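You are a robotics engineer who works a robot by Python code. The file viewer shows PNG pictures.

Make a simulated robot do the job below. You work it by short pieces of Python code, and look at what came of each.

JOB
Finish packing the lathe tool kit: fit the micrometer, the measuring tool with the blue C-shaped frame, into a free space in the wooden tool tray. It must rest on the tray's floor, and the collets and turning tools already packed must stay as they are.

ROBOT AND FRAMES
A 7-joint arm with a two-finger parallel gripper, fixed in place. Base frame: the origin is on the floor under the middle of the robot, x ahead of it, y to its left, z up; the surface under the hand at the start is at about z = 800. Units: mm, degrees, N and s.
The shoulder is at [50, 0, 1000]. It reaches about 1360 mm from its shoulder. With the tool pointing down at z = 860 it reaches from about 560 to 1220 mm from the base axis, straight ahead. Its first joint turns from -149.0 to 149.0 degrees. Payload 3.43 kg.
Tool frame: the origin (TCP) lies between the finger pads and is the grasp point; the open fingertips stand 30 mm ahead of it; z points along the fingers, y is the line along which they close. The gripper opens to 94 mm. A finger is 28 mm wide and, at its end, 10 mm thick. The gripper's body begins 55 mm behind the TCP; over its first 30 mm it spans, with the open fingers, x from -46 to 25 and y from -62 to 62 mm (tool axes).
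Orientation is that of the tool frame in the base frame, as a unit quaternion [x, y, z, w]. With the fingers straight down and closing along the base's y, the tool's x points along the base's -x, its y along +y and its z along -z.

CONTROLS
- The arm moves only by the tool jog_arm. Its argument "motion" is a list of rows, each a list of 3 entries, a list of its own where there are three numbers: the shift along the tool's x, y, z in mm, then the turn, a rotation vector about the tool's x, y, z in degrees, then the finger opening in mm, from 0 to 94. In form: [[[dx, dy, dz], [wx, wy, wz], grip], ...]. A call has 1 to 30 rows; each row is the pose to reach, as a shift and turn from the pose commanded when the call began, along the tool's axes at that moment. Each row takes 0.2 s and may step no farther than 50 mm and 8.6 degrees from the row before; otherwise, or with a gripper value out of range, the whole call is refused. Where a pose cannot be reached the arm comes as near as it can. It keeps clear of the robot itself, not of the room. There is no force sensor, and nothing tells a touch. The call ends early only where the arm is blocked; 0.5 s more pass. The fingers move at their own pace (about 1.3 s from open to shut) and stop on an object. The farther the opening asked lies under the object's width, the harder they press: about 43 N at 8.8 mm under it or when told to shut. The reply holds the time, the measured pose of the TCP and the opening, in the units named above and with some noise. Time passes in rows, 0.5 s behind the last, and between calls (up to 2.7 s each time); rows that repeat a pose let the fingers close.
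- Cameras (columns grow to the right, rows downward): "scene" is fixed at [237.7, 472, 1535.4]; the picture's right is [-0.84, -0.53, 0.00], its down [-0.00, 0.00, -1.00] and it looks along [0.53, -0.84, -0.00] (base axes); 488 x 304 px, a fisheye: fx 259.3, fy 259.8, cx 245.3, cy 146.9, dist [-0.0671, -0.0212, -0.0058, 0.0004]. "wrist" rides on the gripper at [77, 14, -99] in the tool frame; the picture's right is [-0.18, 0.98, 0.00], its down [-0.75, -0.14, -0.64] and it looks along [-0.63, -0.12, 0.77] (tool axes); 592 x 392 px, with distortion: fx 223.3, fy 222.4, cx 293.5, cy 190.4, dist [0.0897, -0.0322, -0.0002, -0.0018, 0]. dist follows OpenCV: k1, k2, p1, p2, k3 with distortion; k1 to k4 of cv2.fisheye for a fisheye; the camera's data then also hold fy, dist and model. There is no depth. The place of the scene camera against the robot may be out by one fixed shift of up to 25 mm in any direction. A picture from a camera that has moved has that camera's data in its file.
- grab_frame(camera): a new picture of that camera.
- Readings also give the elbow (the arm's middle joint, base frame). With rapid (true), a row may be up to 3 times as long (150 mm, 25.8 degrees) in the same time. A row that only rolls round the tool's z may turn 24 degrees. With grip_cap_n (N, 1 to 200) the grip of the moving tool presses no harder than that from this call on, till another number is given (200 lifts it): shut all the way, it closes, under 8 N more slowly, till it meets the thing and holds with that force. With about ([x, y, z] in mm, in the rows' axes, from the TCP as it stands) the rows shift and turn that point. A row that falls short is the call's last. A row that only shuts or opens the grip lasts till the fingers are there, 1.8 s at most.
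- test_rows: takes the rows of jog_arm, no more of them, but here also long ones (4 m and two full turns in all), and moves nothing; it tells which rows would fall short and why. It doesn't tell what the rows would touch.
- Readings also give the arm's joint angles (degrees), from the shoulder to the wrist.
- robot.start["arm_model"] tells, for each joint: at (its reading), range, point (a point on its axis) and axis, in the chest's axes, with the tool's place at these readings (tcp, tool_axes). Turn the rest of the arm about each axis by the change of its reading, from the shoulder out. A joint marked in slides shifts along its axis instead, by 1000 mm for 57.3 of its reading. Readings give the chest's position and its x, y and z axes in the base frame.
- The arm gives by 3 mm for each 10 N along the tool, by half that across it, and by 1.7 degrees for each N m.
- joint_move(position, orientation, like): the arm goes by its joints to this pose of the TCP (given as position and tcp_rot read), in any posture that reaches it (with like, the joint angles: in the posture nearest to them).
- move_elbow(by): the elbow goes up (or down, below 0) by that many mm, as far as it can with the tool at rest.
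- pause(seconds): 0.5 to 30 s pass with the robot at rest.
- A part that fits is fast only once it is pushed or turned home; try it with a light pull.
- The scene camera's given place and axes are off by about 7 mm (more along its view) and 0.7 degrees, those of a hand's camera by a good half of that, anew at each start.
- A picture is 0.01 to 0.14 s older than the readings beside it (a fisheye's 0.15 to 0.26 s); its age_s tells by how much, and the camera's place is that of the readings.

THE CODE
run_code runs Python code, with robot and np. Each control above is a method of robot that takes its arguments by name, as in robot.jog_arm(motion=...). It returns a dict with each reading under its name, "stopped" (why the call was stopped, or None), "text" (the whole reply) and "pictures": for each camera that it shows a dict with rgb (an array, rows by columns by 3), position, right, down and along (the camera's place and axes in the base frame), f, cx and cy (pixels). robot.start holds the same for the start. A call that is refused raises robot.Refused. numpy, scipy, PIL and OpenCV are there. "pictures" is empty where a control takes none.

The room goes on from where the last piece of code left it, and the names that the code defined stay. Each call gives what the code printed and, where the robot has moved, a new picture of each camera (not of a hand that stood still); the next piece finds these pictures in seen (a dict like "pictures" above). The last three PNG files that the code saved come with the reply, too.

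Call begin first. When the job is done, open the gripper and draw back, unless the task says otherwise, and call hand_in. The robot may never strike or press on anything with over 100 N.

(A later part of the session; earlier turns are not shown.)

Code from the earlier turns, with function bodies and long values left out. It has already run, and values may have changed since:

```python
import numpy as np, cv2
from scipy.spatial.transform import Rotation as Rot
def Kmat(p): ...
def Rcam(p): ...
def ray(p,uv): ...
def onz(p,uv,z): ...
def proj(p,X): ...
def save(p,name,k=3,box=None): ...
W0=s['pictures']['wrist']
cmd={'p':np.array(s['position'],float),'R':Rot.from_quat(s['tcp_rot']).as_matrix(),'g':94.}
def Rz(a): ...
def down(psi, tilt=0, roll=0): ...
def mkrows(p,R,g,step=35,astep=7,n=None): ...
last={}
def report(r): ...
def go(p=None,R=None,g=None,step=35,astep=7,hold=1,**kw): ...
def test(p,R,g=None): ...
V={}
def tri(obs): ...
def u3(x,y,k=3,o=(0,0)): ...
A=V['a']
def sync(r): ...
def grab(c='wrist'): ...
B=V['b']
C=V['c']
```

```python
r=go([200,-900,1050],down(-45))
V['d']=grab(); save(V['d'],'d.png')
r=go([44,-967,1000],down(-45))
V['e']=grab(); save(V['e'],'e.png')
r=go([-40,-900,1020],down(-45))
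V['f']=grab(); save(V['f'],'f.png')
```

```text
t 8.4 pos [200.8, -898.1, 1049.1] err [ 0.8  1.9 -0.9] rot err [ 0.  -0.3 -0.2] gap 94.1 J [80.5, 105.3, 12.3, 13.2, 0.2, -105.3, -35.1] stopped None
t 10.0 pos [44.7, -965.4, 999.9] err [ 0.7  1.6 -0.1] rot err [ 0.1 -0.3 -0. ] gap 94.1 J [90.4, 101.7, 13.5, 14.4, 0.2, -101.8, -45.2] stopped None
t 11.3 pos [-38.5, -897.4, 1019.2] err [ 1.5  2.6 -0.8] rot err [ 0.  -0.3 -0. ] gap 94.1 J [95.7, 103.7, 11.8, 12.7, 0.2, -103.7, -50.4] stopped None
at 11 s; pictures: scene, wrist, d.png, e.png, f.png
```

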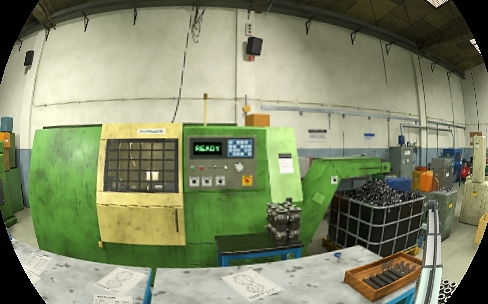

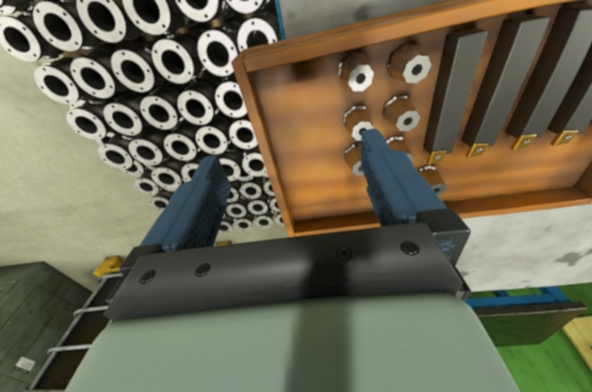

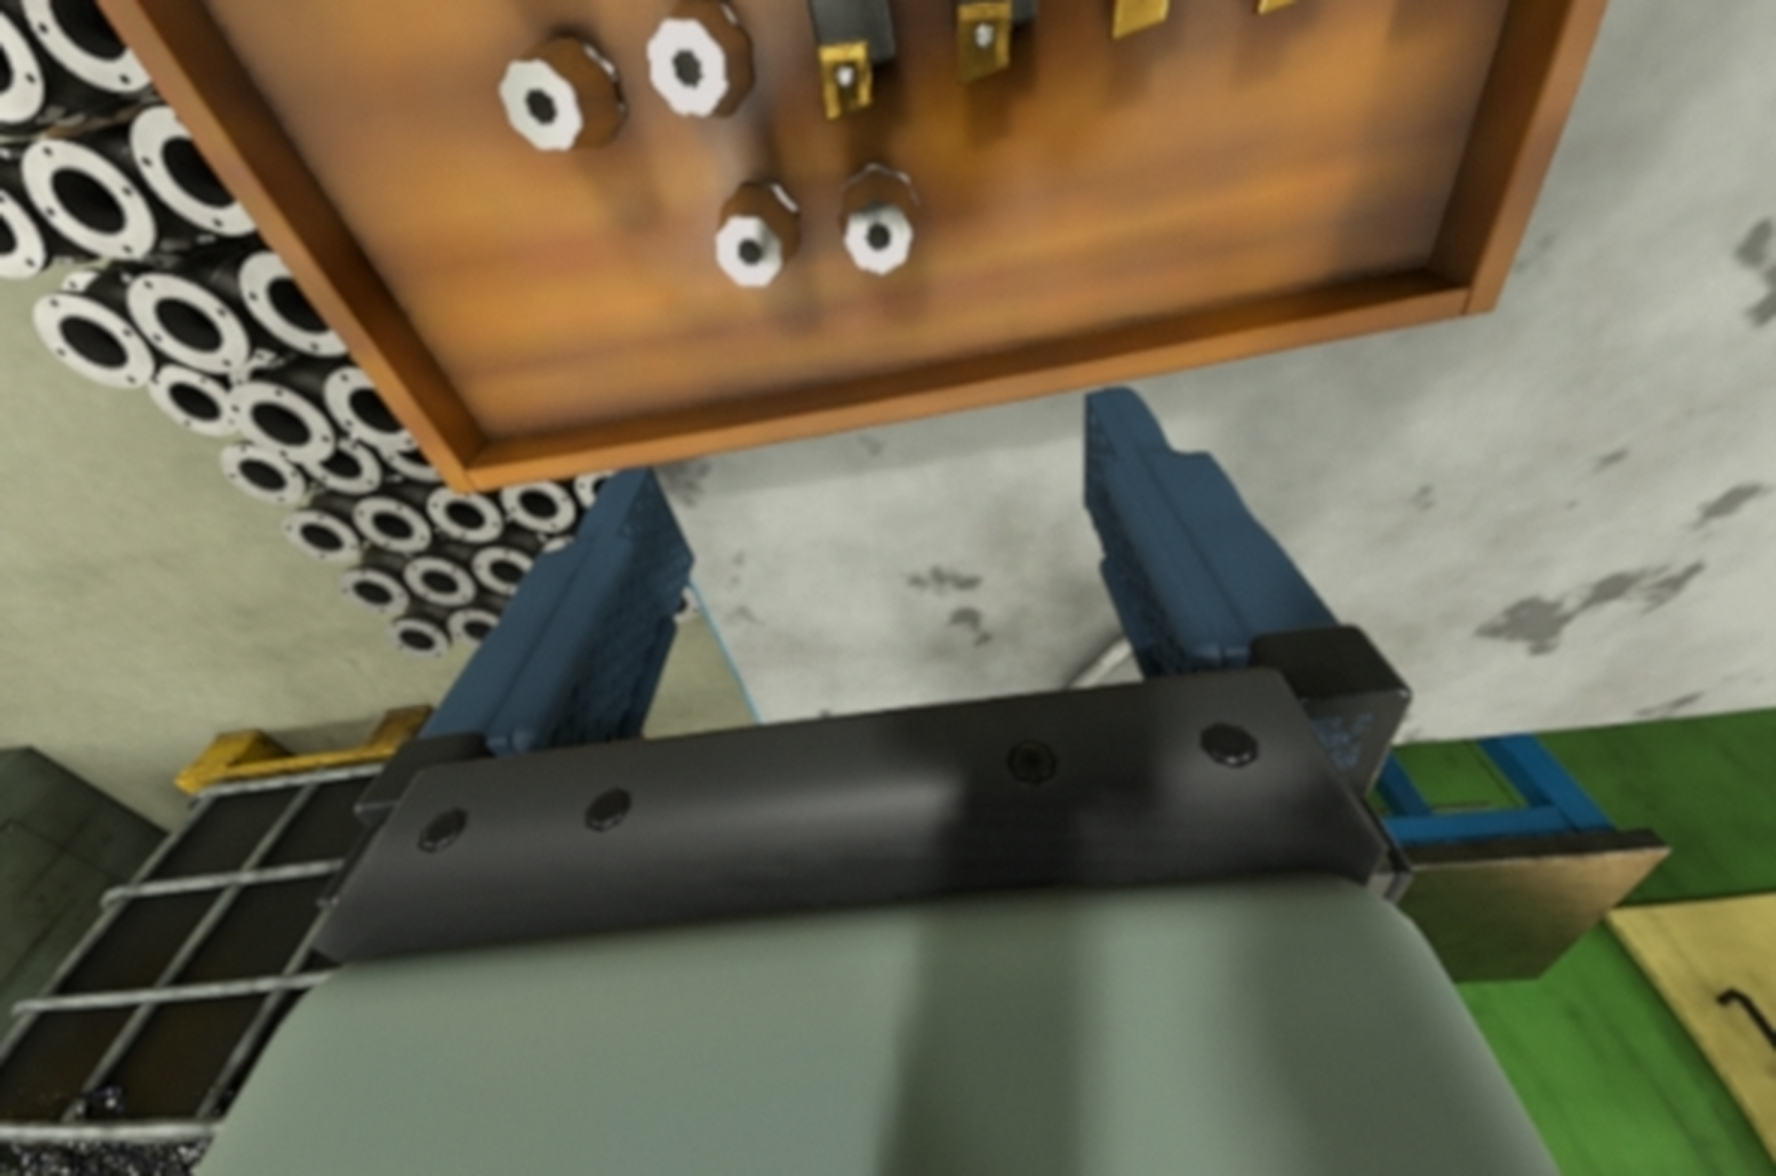

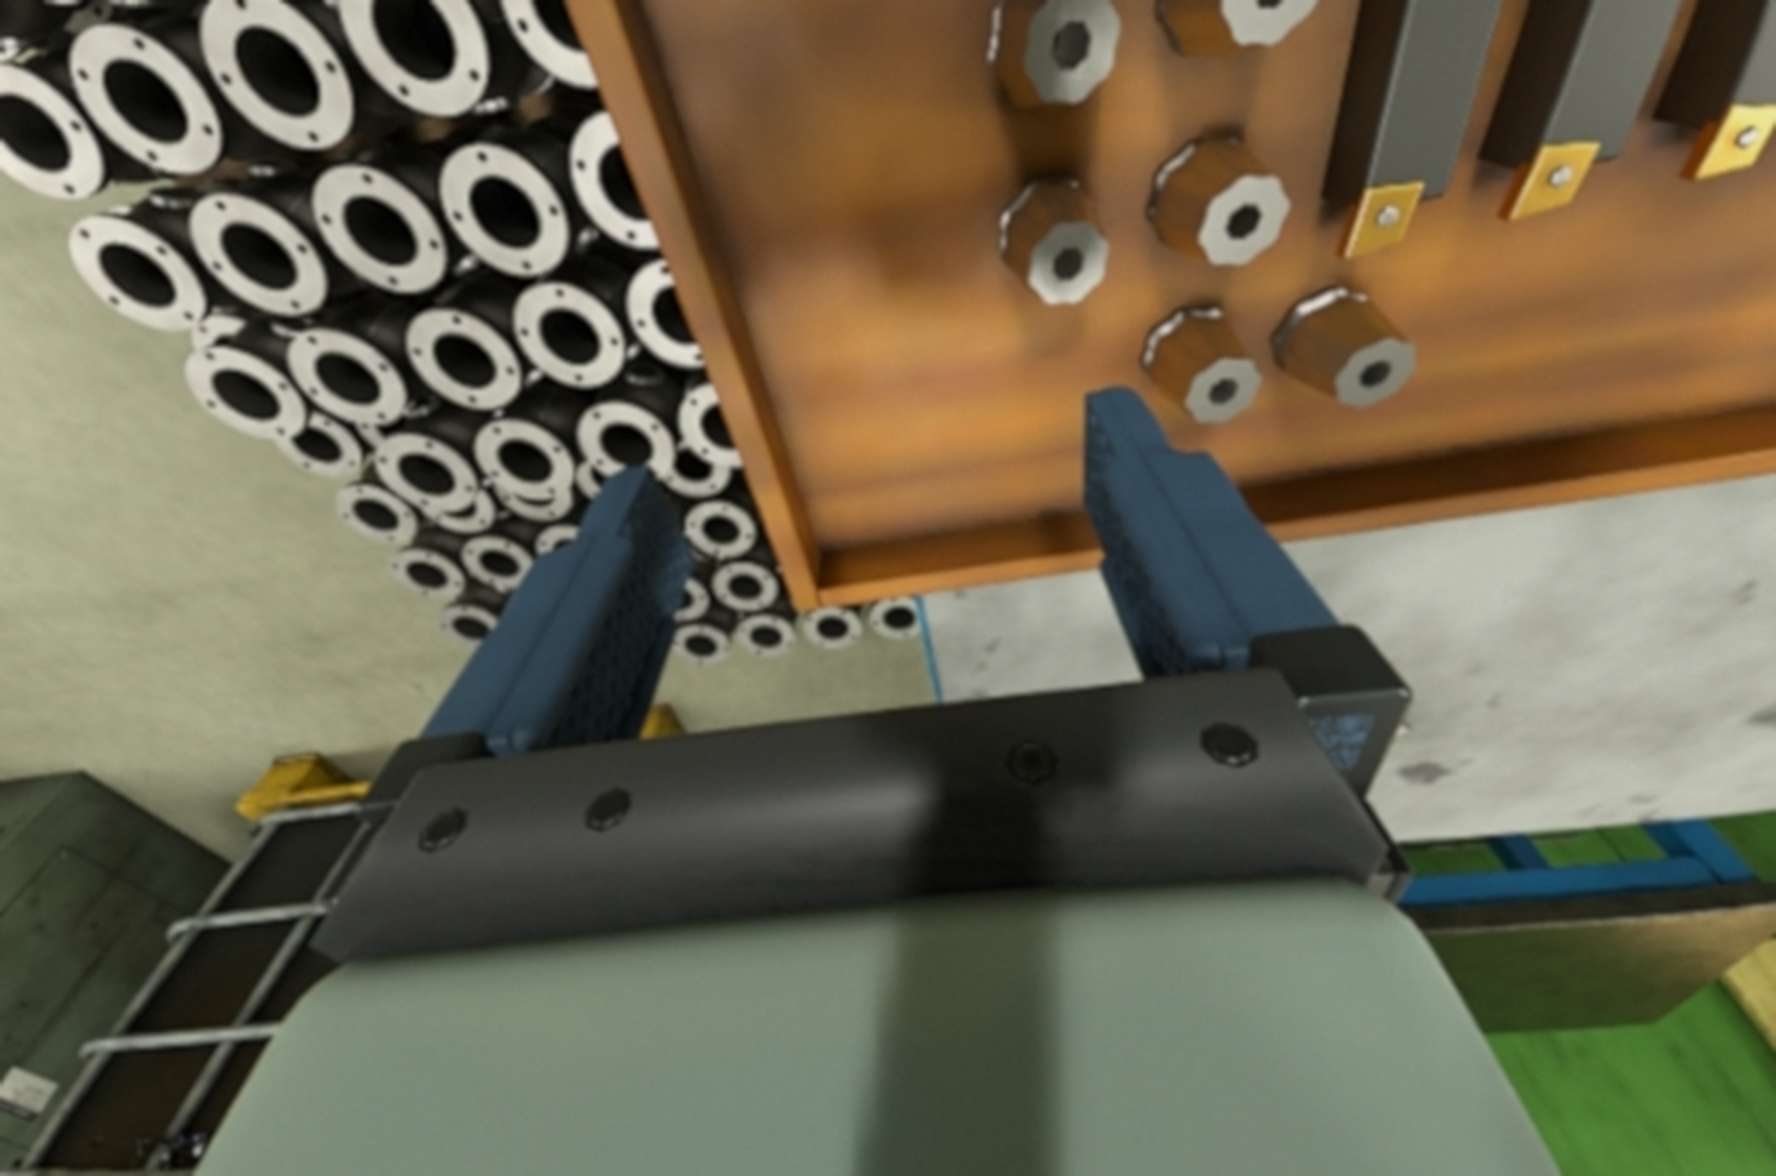

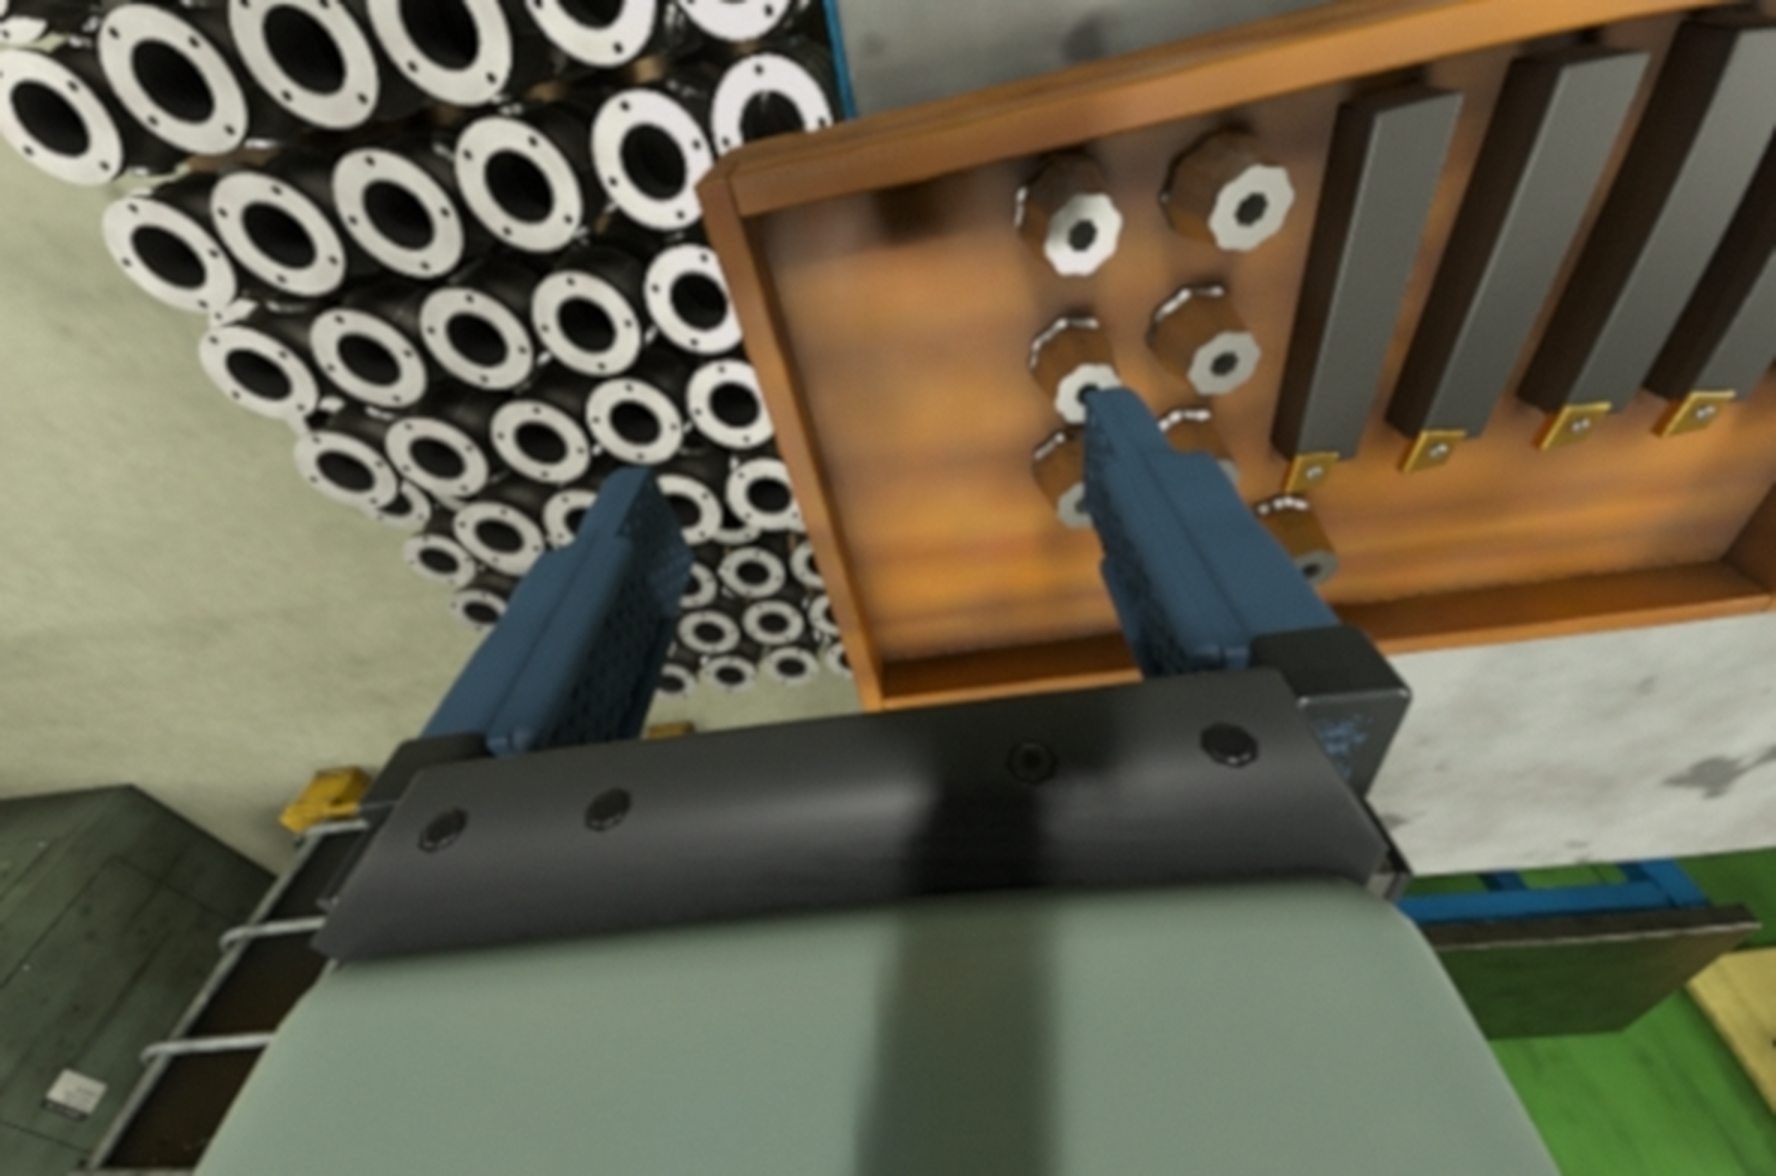

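```python
from scipy.optimize import least_squares
V['0']=W0
obs={'0':dict(c13=(372,95),c23=(529,192),c22=(571,37),c24=(495,320),c34=(611,392),i1=(654,290),i2=(755,351),i3=(852,409),i4=(923,460),i5=(1005,505),F3=(62,197),P2=(924,673),P1=(1330,305),BC=(198,698)),
'a':dict(c11=(785,75),c12=(739,189),c13=(698,273),c21=(870,155),c22=(819,243),c23=(776,322),c24=(738,392),c34=(800,435),i1=(834,372),i2=(892,409),i3=(951,443),i4=(995,477),i5=(1050,510),F3=(468,311),P3=(423,332),P2=(987,630),P1=(1268,383),BC=(430,645),TE=(768,676)),
'b':dict(c11=(1135,201),c12=(1044,320),c13=(973,404),c21=(1207,281),c22=(1119,371),c23=(1046,451),c24=(984,520),c34=(1039,560),F3=(690,438),P3=(648,467),P1=(1589,503)),
'c':dict(P2=(1601,79),BC=(223,320),TE=(920,386)),
'd':dict(c13=(541,104),c23=(687,67),c24=(750,250),c34=(878,235),i1=(845,75),i2=(984,35),F3=(489,440),P3=(450,491),P2=(1495,310),F2=(1428,268)),
'e':dict(c12=(1070,45),c13=(1066,262),c23=(1243,221),c24=(1222,390),c34=(1374,372),i1=(1388,215),i2=(1560,176),i3=(1747,136),F3=(820,548),P3=(797,611)),
'f':dict(c11=(1082,234),c21=(1251,208),c22=(1224,363),c34=(1312,568),i1=(1314,470),i2=(1440,450),i3=(1581,426),i4=(1706,411),F3=(884,660),F2=(1722,560))}
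obs={k:{n:u3(*uv) for n,uv in o.items()} for k,o in obs.items()}
def corr(p,h,e=np.zeros(6)):
    q=dict(p);Rc=Rcam(p);q['position']=np.array(p['position'])+Rc@h[:3]+e[:3]
    Rn=Rot.from_rotvec(e[3:],degrees=True).as_matrix()@Rc@Rot.from_rotvec(h[3:],degrees=True).as_matrix()
    q['right'],q['down'],q['along']=Rn.T
    return q
def BA(obs,sp=0.6,sr=0.12):
    names=sorted({n for o in obs.values() for n in o if sum(n in oo for oo in obs.values())>1}); vs=list(obs)
    X0=np.array([tri([(V[k],o[n]) for k,o in obs.items() if n in o])[0] for n in names])
    def f(x):
        h=x[:6];E=x[6:6+6*len(vs)].reshape(-1,6);X=x[6+6*len(vs):].reshape(-1,3);res=[h[:3]/3,h[3:]/0.4,(E[:,:3]/sp).ravel(),(E[:,3:]/sr).ravel()]
        for j,k in enumerate(vs):
            q=corr(V[k],h,E[j]);ns=[n for n in obs[k] if n in names]
            res.append(((proj(q,X[[names.index(n) for n in ns]])-np.array([obs[k][n] for n in ns]))/0.4).ravel())
        return np.concatenate(res)
    sol=least_squares(f,np.r_[np.zeros(6+6*len(vs)),X0.ravel()],loss='soft_l1')
    x=sol.x;cov=np.linalg.inv(sol.jac.T@sol.jac);sd=np.sqrt(np.diag(cov))
    print('h',np.round(x[:6],2).tolist(),'sd',np.round(sd[:6],2).tolist(),'rms',np.sqrt(np.mean(sol.fun**2)))
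    X=x[6+6*len(vs):].reshape(-1,3);SD=sd[6+6*len(vs):].reshape(-1,3)
    return x[:6],dict(zip(vs,x[6:6+6*len(vs)].reshape(-1,6))),dict(zip(names,X)),dict(zip(names,SD))
h,E,X,SD=BA(obs)
ux=(X['P3']-X['P2']);ux[2]=0;ux/=np.linalg.norm(ux);vx=np.array([-ux[1],ux[0],0]);O=X['P1']*[1,1,0]
print(np.round(ux,4).tolist(),np.round(vx,4).tolist())
for n in X: print(n,X[n],SD[n],'uv',round((X[n]-O)@ux,1),round((X[n]-O)@vx,1))
```

```text
h [2.81, -4.52, -2.88, -0.01, -0.02, -0.11] sd [1.28, 3.71, 4.29, 0.16, 0.17, 0.17] rms 0.6064433902988705
[-0.7113, -0.7029, 0.0] [0.7029, -0.7113, 0.0]
BC [  415.6 -1353.3   789.4] [2.2 3.7 6.4] uv 405.2 693.2
F2 [ 397.9 -773.1  838.1] [2.9 1.4 6.2] uv 10.0 268.1
F3 [   89.9 -1079.6   837.8] [1.2 1.7 5.8] uv 444.5 269.7
P1 [ 216.6 -575.4  863.8] [2.1 2.  6.3] uv 0.0 0.0
P2 [ 414.7 -772.3  864.6] [1.4 1.3 5.7] uv -2.5 279.3
P3 [   88.8 -1094.3   869.5] [1.3 1.5 5.8] uv 455.6 279.3
TE [  501.4 -1009.4   809.2] [2.3 1.6 6.4] uv 102.5 508.9
c11 [   3.6 -838.6  874.2] [1.1 1.  5.8] uv 336.5 37.5
c12 [  45.6 -876.4  874. ] [1.1 1.  5.9] uv 333.2 93.9
c13 [  81.5 -913.5  874.3] [1.1 1.  5.6] uv 333.7 145.6
c21 [  42.9 -804.2  873.6] [1.1 1.  5.8] uv 284.4 40.7
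c22 [  78.1 -841.   874.6] [1.1 1.  5.6] uv 285.1 91.6
c23 [ 116.  -877.2  875.4] [1.1 1.  5.6] uv 283.6 144.0
c24 [ 155.3 -913.8  875.9] [1.2 1.1 5.7] uv 281.4 197.7
c34 [ 191.8 -882.3  875.9] [1.2 1.1 5.6] uv 233.3 200.9
i1 [ 157.9 -851.4  863.1] [1.2 1.  5.7] uv 235.8 155.1
i2 [ 189.6 -818.   863.8] [1.2 1.  5.7] uv 189.7 153.6
i3 [ 223.3 -781.6  864.3] [1.5 1.1 5.7] uv 140.2 151.4
i4 [ 255.8 -752.1  865.4] [1.9 1.2 5.9] uv 96.4 153.3
i5 [ 294.5 -713.5  860.7] [14.2  2.6 20.6] uv 41.7 153.0
at 11 s; pictures: none, as the robot has not moved
```

```python
def uv(u,v,z): return O+u*ux+v*vx+np.array([0,0,z])
for nm,p,R in [('g',uv(350,120,1010),down(-45,30)),('h',uv(340,170,1010),down(-135,10)),('i',uv(330,170,1010),down(-135,0,-25))]:
    print(p,R[:,2],test(p,R))
```

```text
[  52.  -906.7 1010. ] [-0.4  0.4 -0.9] would fall short: row 1 (row 1: joint 6 at its end (1 is at the shoulder); short by 32.0 mm and 11.0 degrees; no clear posture reaches the last pose from here; it does with the tool turned by [-9.0, 9.0, 8.0] degrees about the base axes)
[  94.2 -935.3 1010. ] [ 0.1  0.1 -1. ] every row is in reach
[ 101.3 -928.3 1010. ] [ 0.3 -0.3 -0.9] every row is in reach
at 11 s; pictures: scene, wrist
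```

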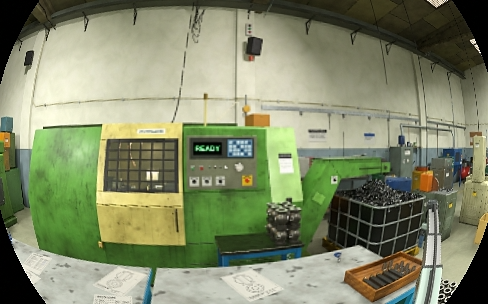

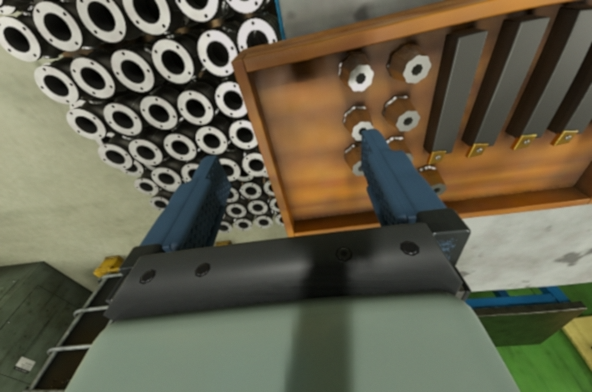

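```python
r=go(uv(290,150,1010),down(-135,10),hold=2); V['h']=grab(); save(V['h'],'h.png')
r=go(uv(300,200,1010),down(-135,15,-25),hold=2); V['i']=grab(); save(V['i'],'i.png')
r=go(uv(330,150,1010),down(-135,0,0),hold=0)
r=go(uv(330,150,1010),down(-45,0,0),hold=0)
print(test(uv(330,150,1010),down(45,25,0)))
r=go(uv(330,150,1010),down(45,25,0),hold=2); V['g']=grab(); save(V['g'],'g.png')
```

```text
t 14.7 pos [118.1, -885.1, 1008.5] err [ 2.4  0.8 -1.5] rot err [ 0.2 -0.1 -0.4] gap 94.1 J [87.3, 102.7, 12.0, 12.9, 8.0, -109.5, 50.3] stopped None
t 16.0 pos [144.4, -927.4, 1009.6] err [ 0.6  1.1 -0.4] rot err [ 0.2  0.1 -0.2] gap 94.1 J [89.9, 101.5, 11.6, 12.4, 27.5, -92.6, 52.1] stopped None
t 17.4 pos [88.9, -913.0, 1009.6] err [ 1.6  1.  -0.4] rot err [ 0.1 -0.3  0. ] gap 94.1 J [87.6, 102.9, 12.2, 12.9, 0.2, -103.1, 47.4] stopped None
t 20.5 pos [89.2, -913.4, 1009.2] err [ 1.9  0.6 -0.8] rot err [ 0.3  0.  -0.2] gap 94.1 J [87.6, 102.9, 12.2, 12.9, -0.1, -103.1, -42.5] stopped None
every row is in reach
t 23.9 pos [87.1, -913.8, 1007.9] err [-0.2  0.2 -2.1] rot err [ 0.2  0.1 -0. ] gap 94.1 J [83.5, 102.4, 10.6, 11.3, -19.4, -86.7, -129.9] stopped None
at 24 s; pictures: scene, wrist, h.png, i.png, g.png
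```

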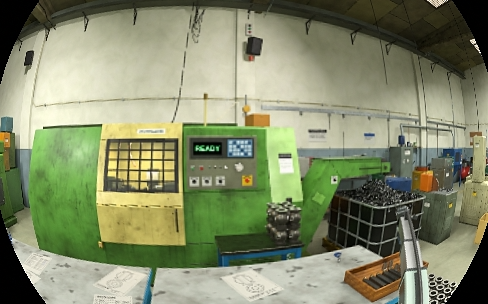

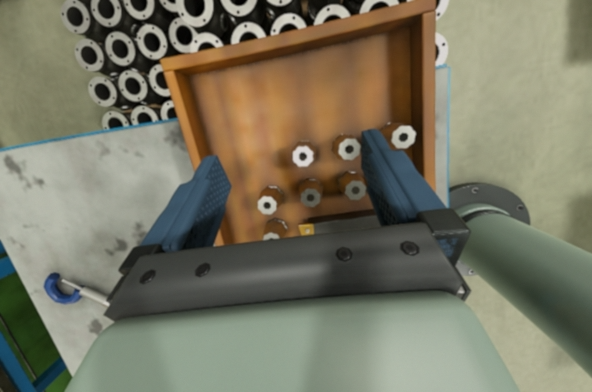

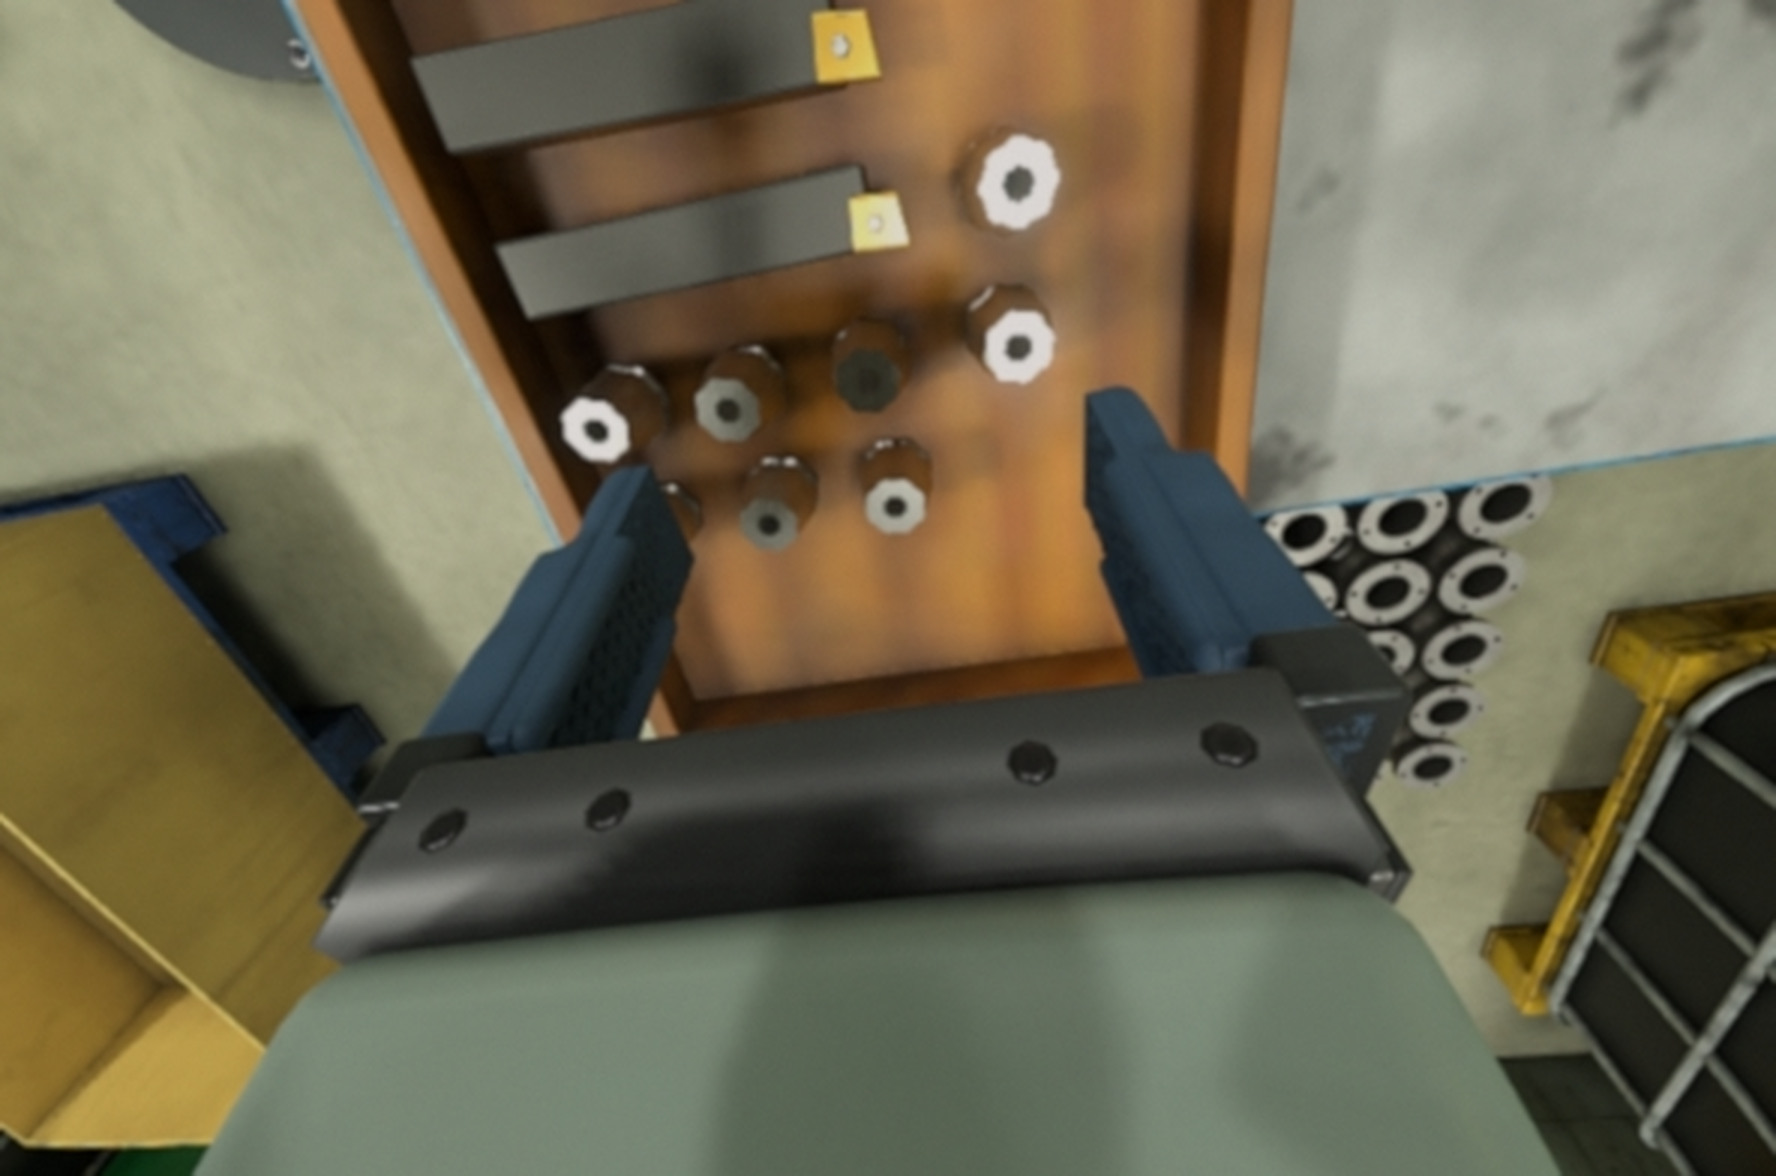

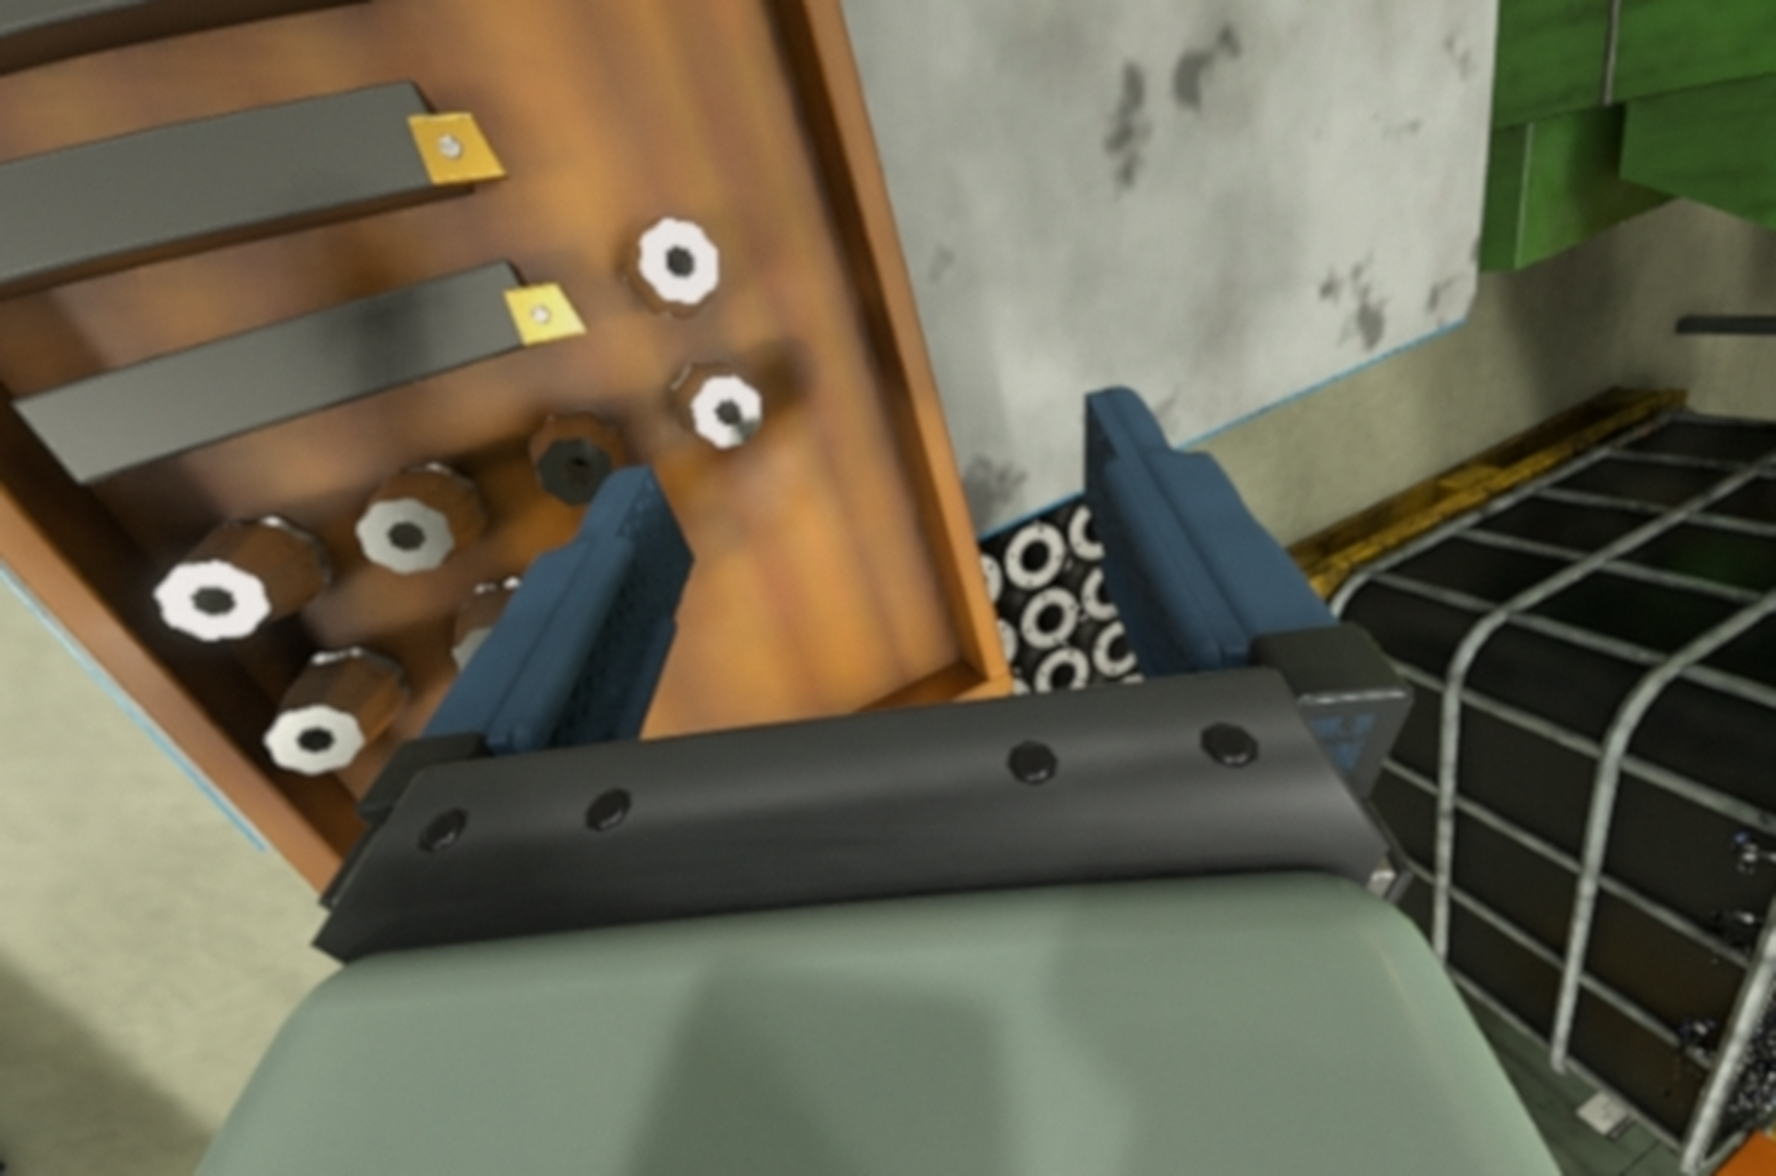

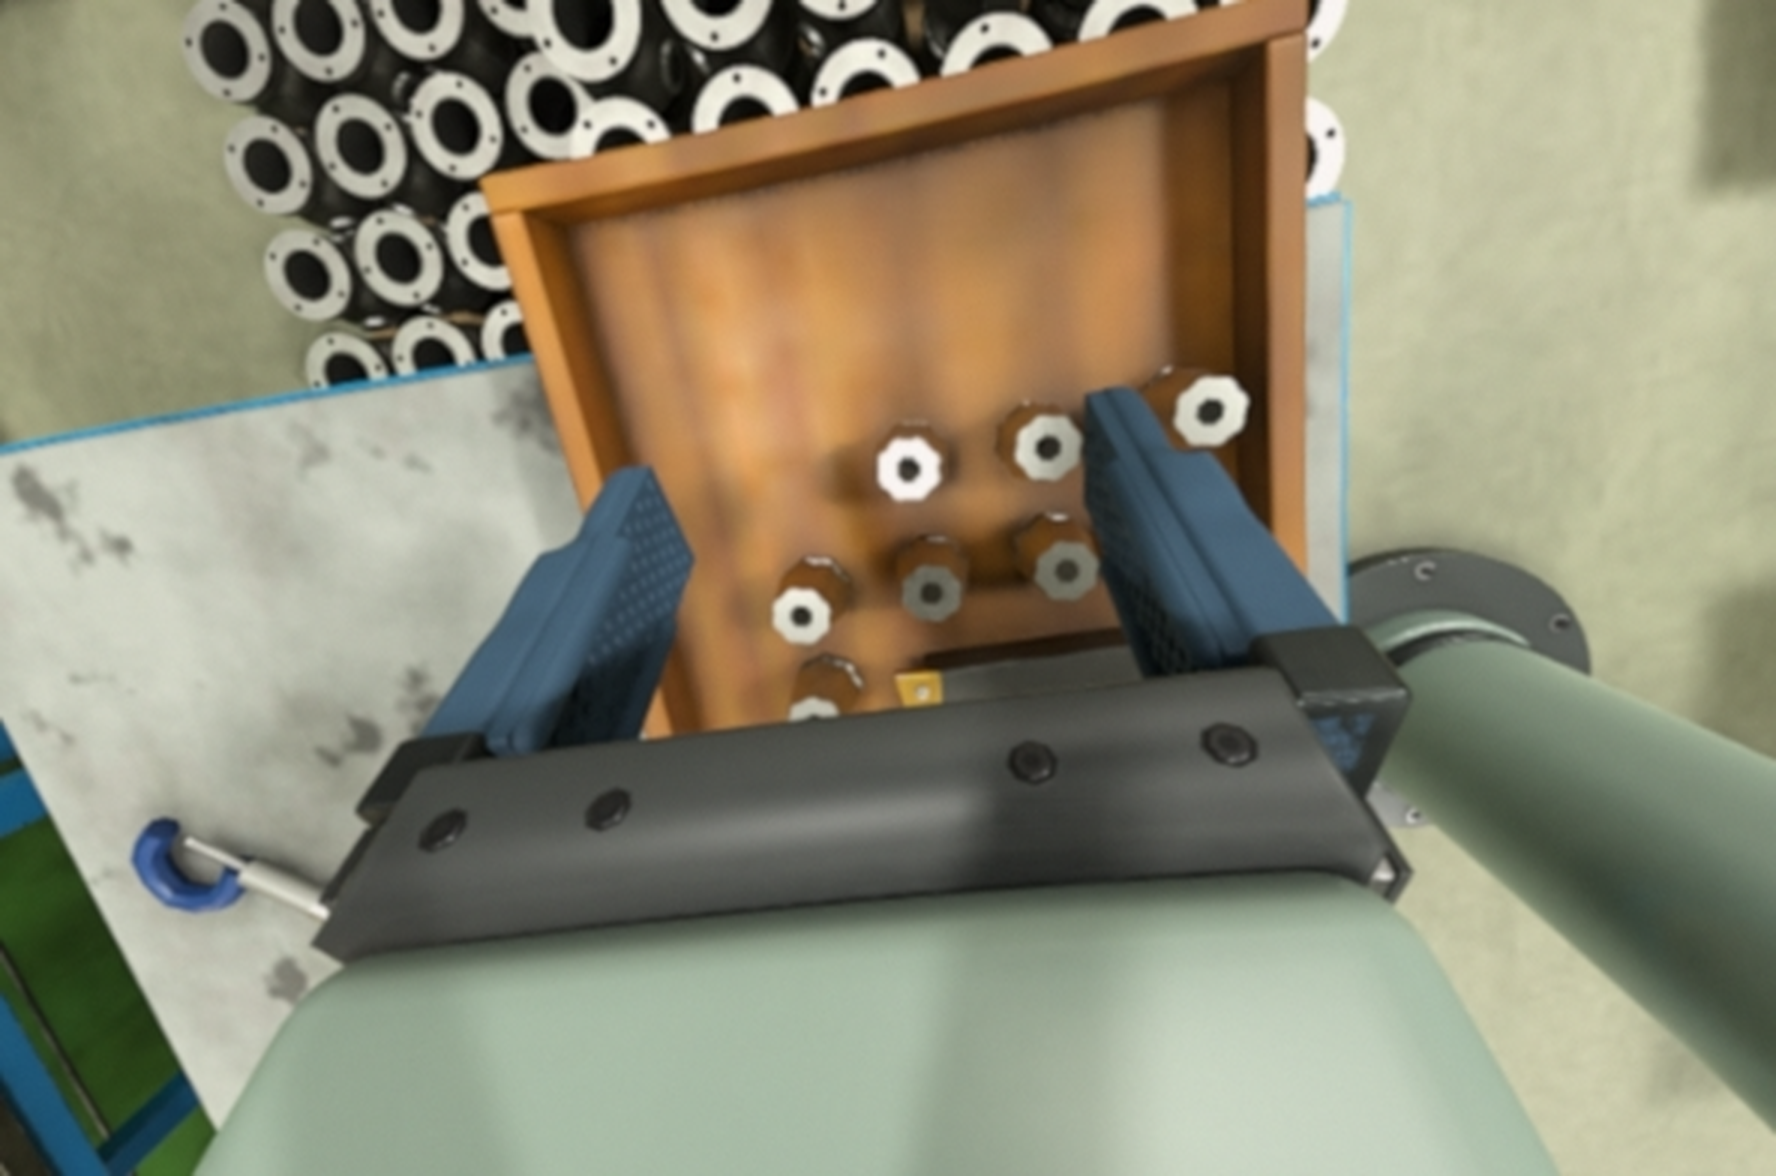

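```python
new={'h':dict(c34=(1018,182),c24=(1018,347),c23=(867,380),c22=(728,409),c21=(596,429),c12=(769,524),c13=(896,506),i1=(876,222),i2=(841,45),F4=(695,699)),
'i':dict(c34=(679,261),c24=(728,412),c23=(577,464),c22=(405,535),c21=(213,600),c11=(315,739),i1=(541,314),i2=(450,147),F3=(966,660)),
'g':dict(c13=(909,468),c12=(1048,447),c11=(1210,411),c24=(802,615),c23=(931,592),c22=(1067,570),i1=(922,692),P3=(480,179),F4=(1231,80))}
for k,o in new.items(): obs[k]={n:u3(*q) for n,q in o.items()}
h,E,X,SD=BA(obs)
for n in X: print(n,X[n],SD[n],'uv',round((X[n]-O)@ux,1),round((X[n]-O)@vx,1))
r=go(uv(330,150,1020),down(-45,0,0),hold=0)
r=go([470,-1000,960],down(-85),hold=2); V['j']=grab(); save(V['j'],'j.png')
r=go([505,-1055,920],down(-85),hold=2); V['k']=grab(); save(V['k'],'k.png')
```

```text
h [3.28, -1.49, -4.86, 0.15, -0.14, -0.18] sd [0.66, 1.09, 1.7, 0.13, 0.12, 0.14] rms 0.7257299820127643
BC [  415.4 -1354.1   792.8] [2.  3.3 3.7] uv 405.9 693.7
F2 [ 398.7 -773.5  839.9] [2.4 0.9 3.1] uv 9.7 269.0
F3 [   89.9 -1080.2   841.6] [0.6 1.2 2.4] uv 444.9 270.0
F4 [ -89.8 -899.4  841.5] [1.6 0.8 3.3] uv 445.6 15.2
P1 [ 217.  -575.5  866.1] [1.7 1.8 3.5] uv -0.2 0.3
P2 [ 414.8 -772.7  867.2] [1.2 0.9 2.4] uv -2.3 279.7
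P3 [   89.  -1094.4   872.8] [0.7 1.2 2.4] uv 455.5 279.5
TE [  501.4 -1009.9   811.6] [2.2 1.1 3.9] uv 102.8 509.3
c11 [   3.7 -838.8  878.2] [0.5 0.6 2.1] uv 336.6 37.7
c12 [  45.5 -876.7  878.2] [0.5 0.5 2.2] uv 333.5 94.1
c13 [  81.6 -913.9  877.7] [0.4 0.5 2.1] uv 333.9 145.9
c21 [  42.5 -804.6  878.5] [0.5 0.6 2.1] uv 285.0 40.7
c22 [  78.1 -841.1  878.3] [0.5 0.5 2.1] uv 285.2 91.6
c23 [ 116.4 -877.6  878.2] [0.5 0.5 2.1] uv 283.7 144.5
c24 [ 155.6 -914.2  878.6] [0.5 0.5 2.2] uv 281.5 198.2
c34 [ 192.3 -882.7  878.4] [0.6 0.5 2.2] uv 233.3 201.6
i1 [ 158.2 -852.   865.8] [0.5 0.5 2.2] uv 236.0 155.7
i2 [ 189.8 -818.5  866.6] [0.6 0.5 2.2] uv 189.9 154.1
i3 [ 223.7 -782.   866.9] [1.1 0.6 2.3] uv 140.2 152.0
i4 [ 256.1 -752.5  868. ] [1.5 0.7 2.6] uv 96.4 153.8
i5 [ 295.6 -713.7  862. ] [13.9  2.3 19.7] uv 41.0 153.9
t 27.1 pos [88.6, -913.9, 1019.4] err [ 1.3  0.1 -0.6] rot err [ 0.3  0.2 -0. ] gap 94.1 J [87.6, 103.5, 12.3, 13.0, -0.2, -103.8, -42.6] stopped None
t 30.2 pos [469.4, -1000.8, 959.0] err [-0.6 -0.8 -1. ] rot err [ 0.2  0.  -0.1] gap 94.1 J [67.2, 98.3, 16.8, 17.4, 0.0, -98.5, 17.8] stopped None
t 31.5 pos [504.9, -1055.7, 919.7] err [-0.1 -0.7 -0.3] rot err [0.2 0.  0.1] gap 94.1 J [66.7, 96.0, 18.5, 19.1, 0.0, -96.1, 18.3] stopped None
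at 32 s; pictures: scene, wrist, j.png, k.png
```

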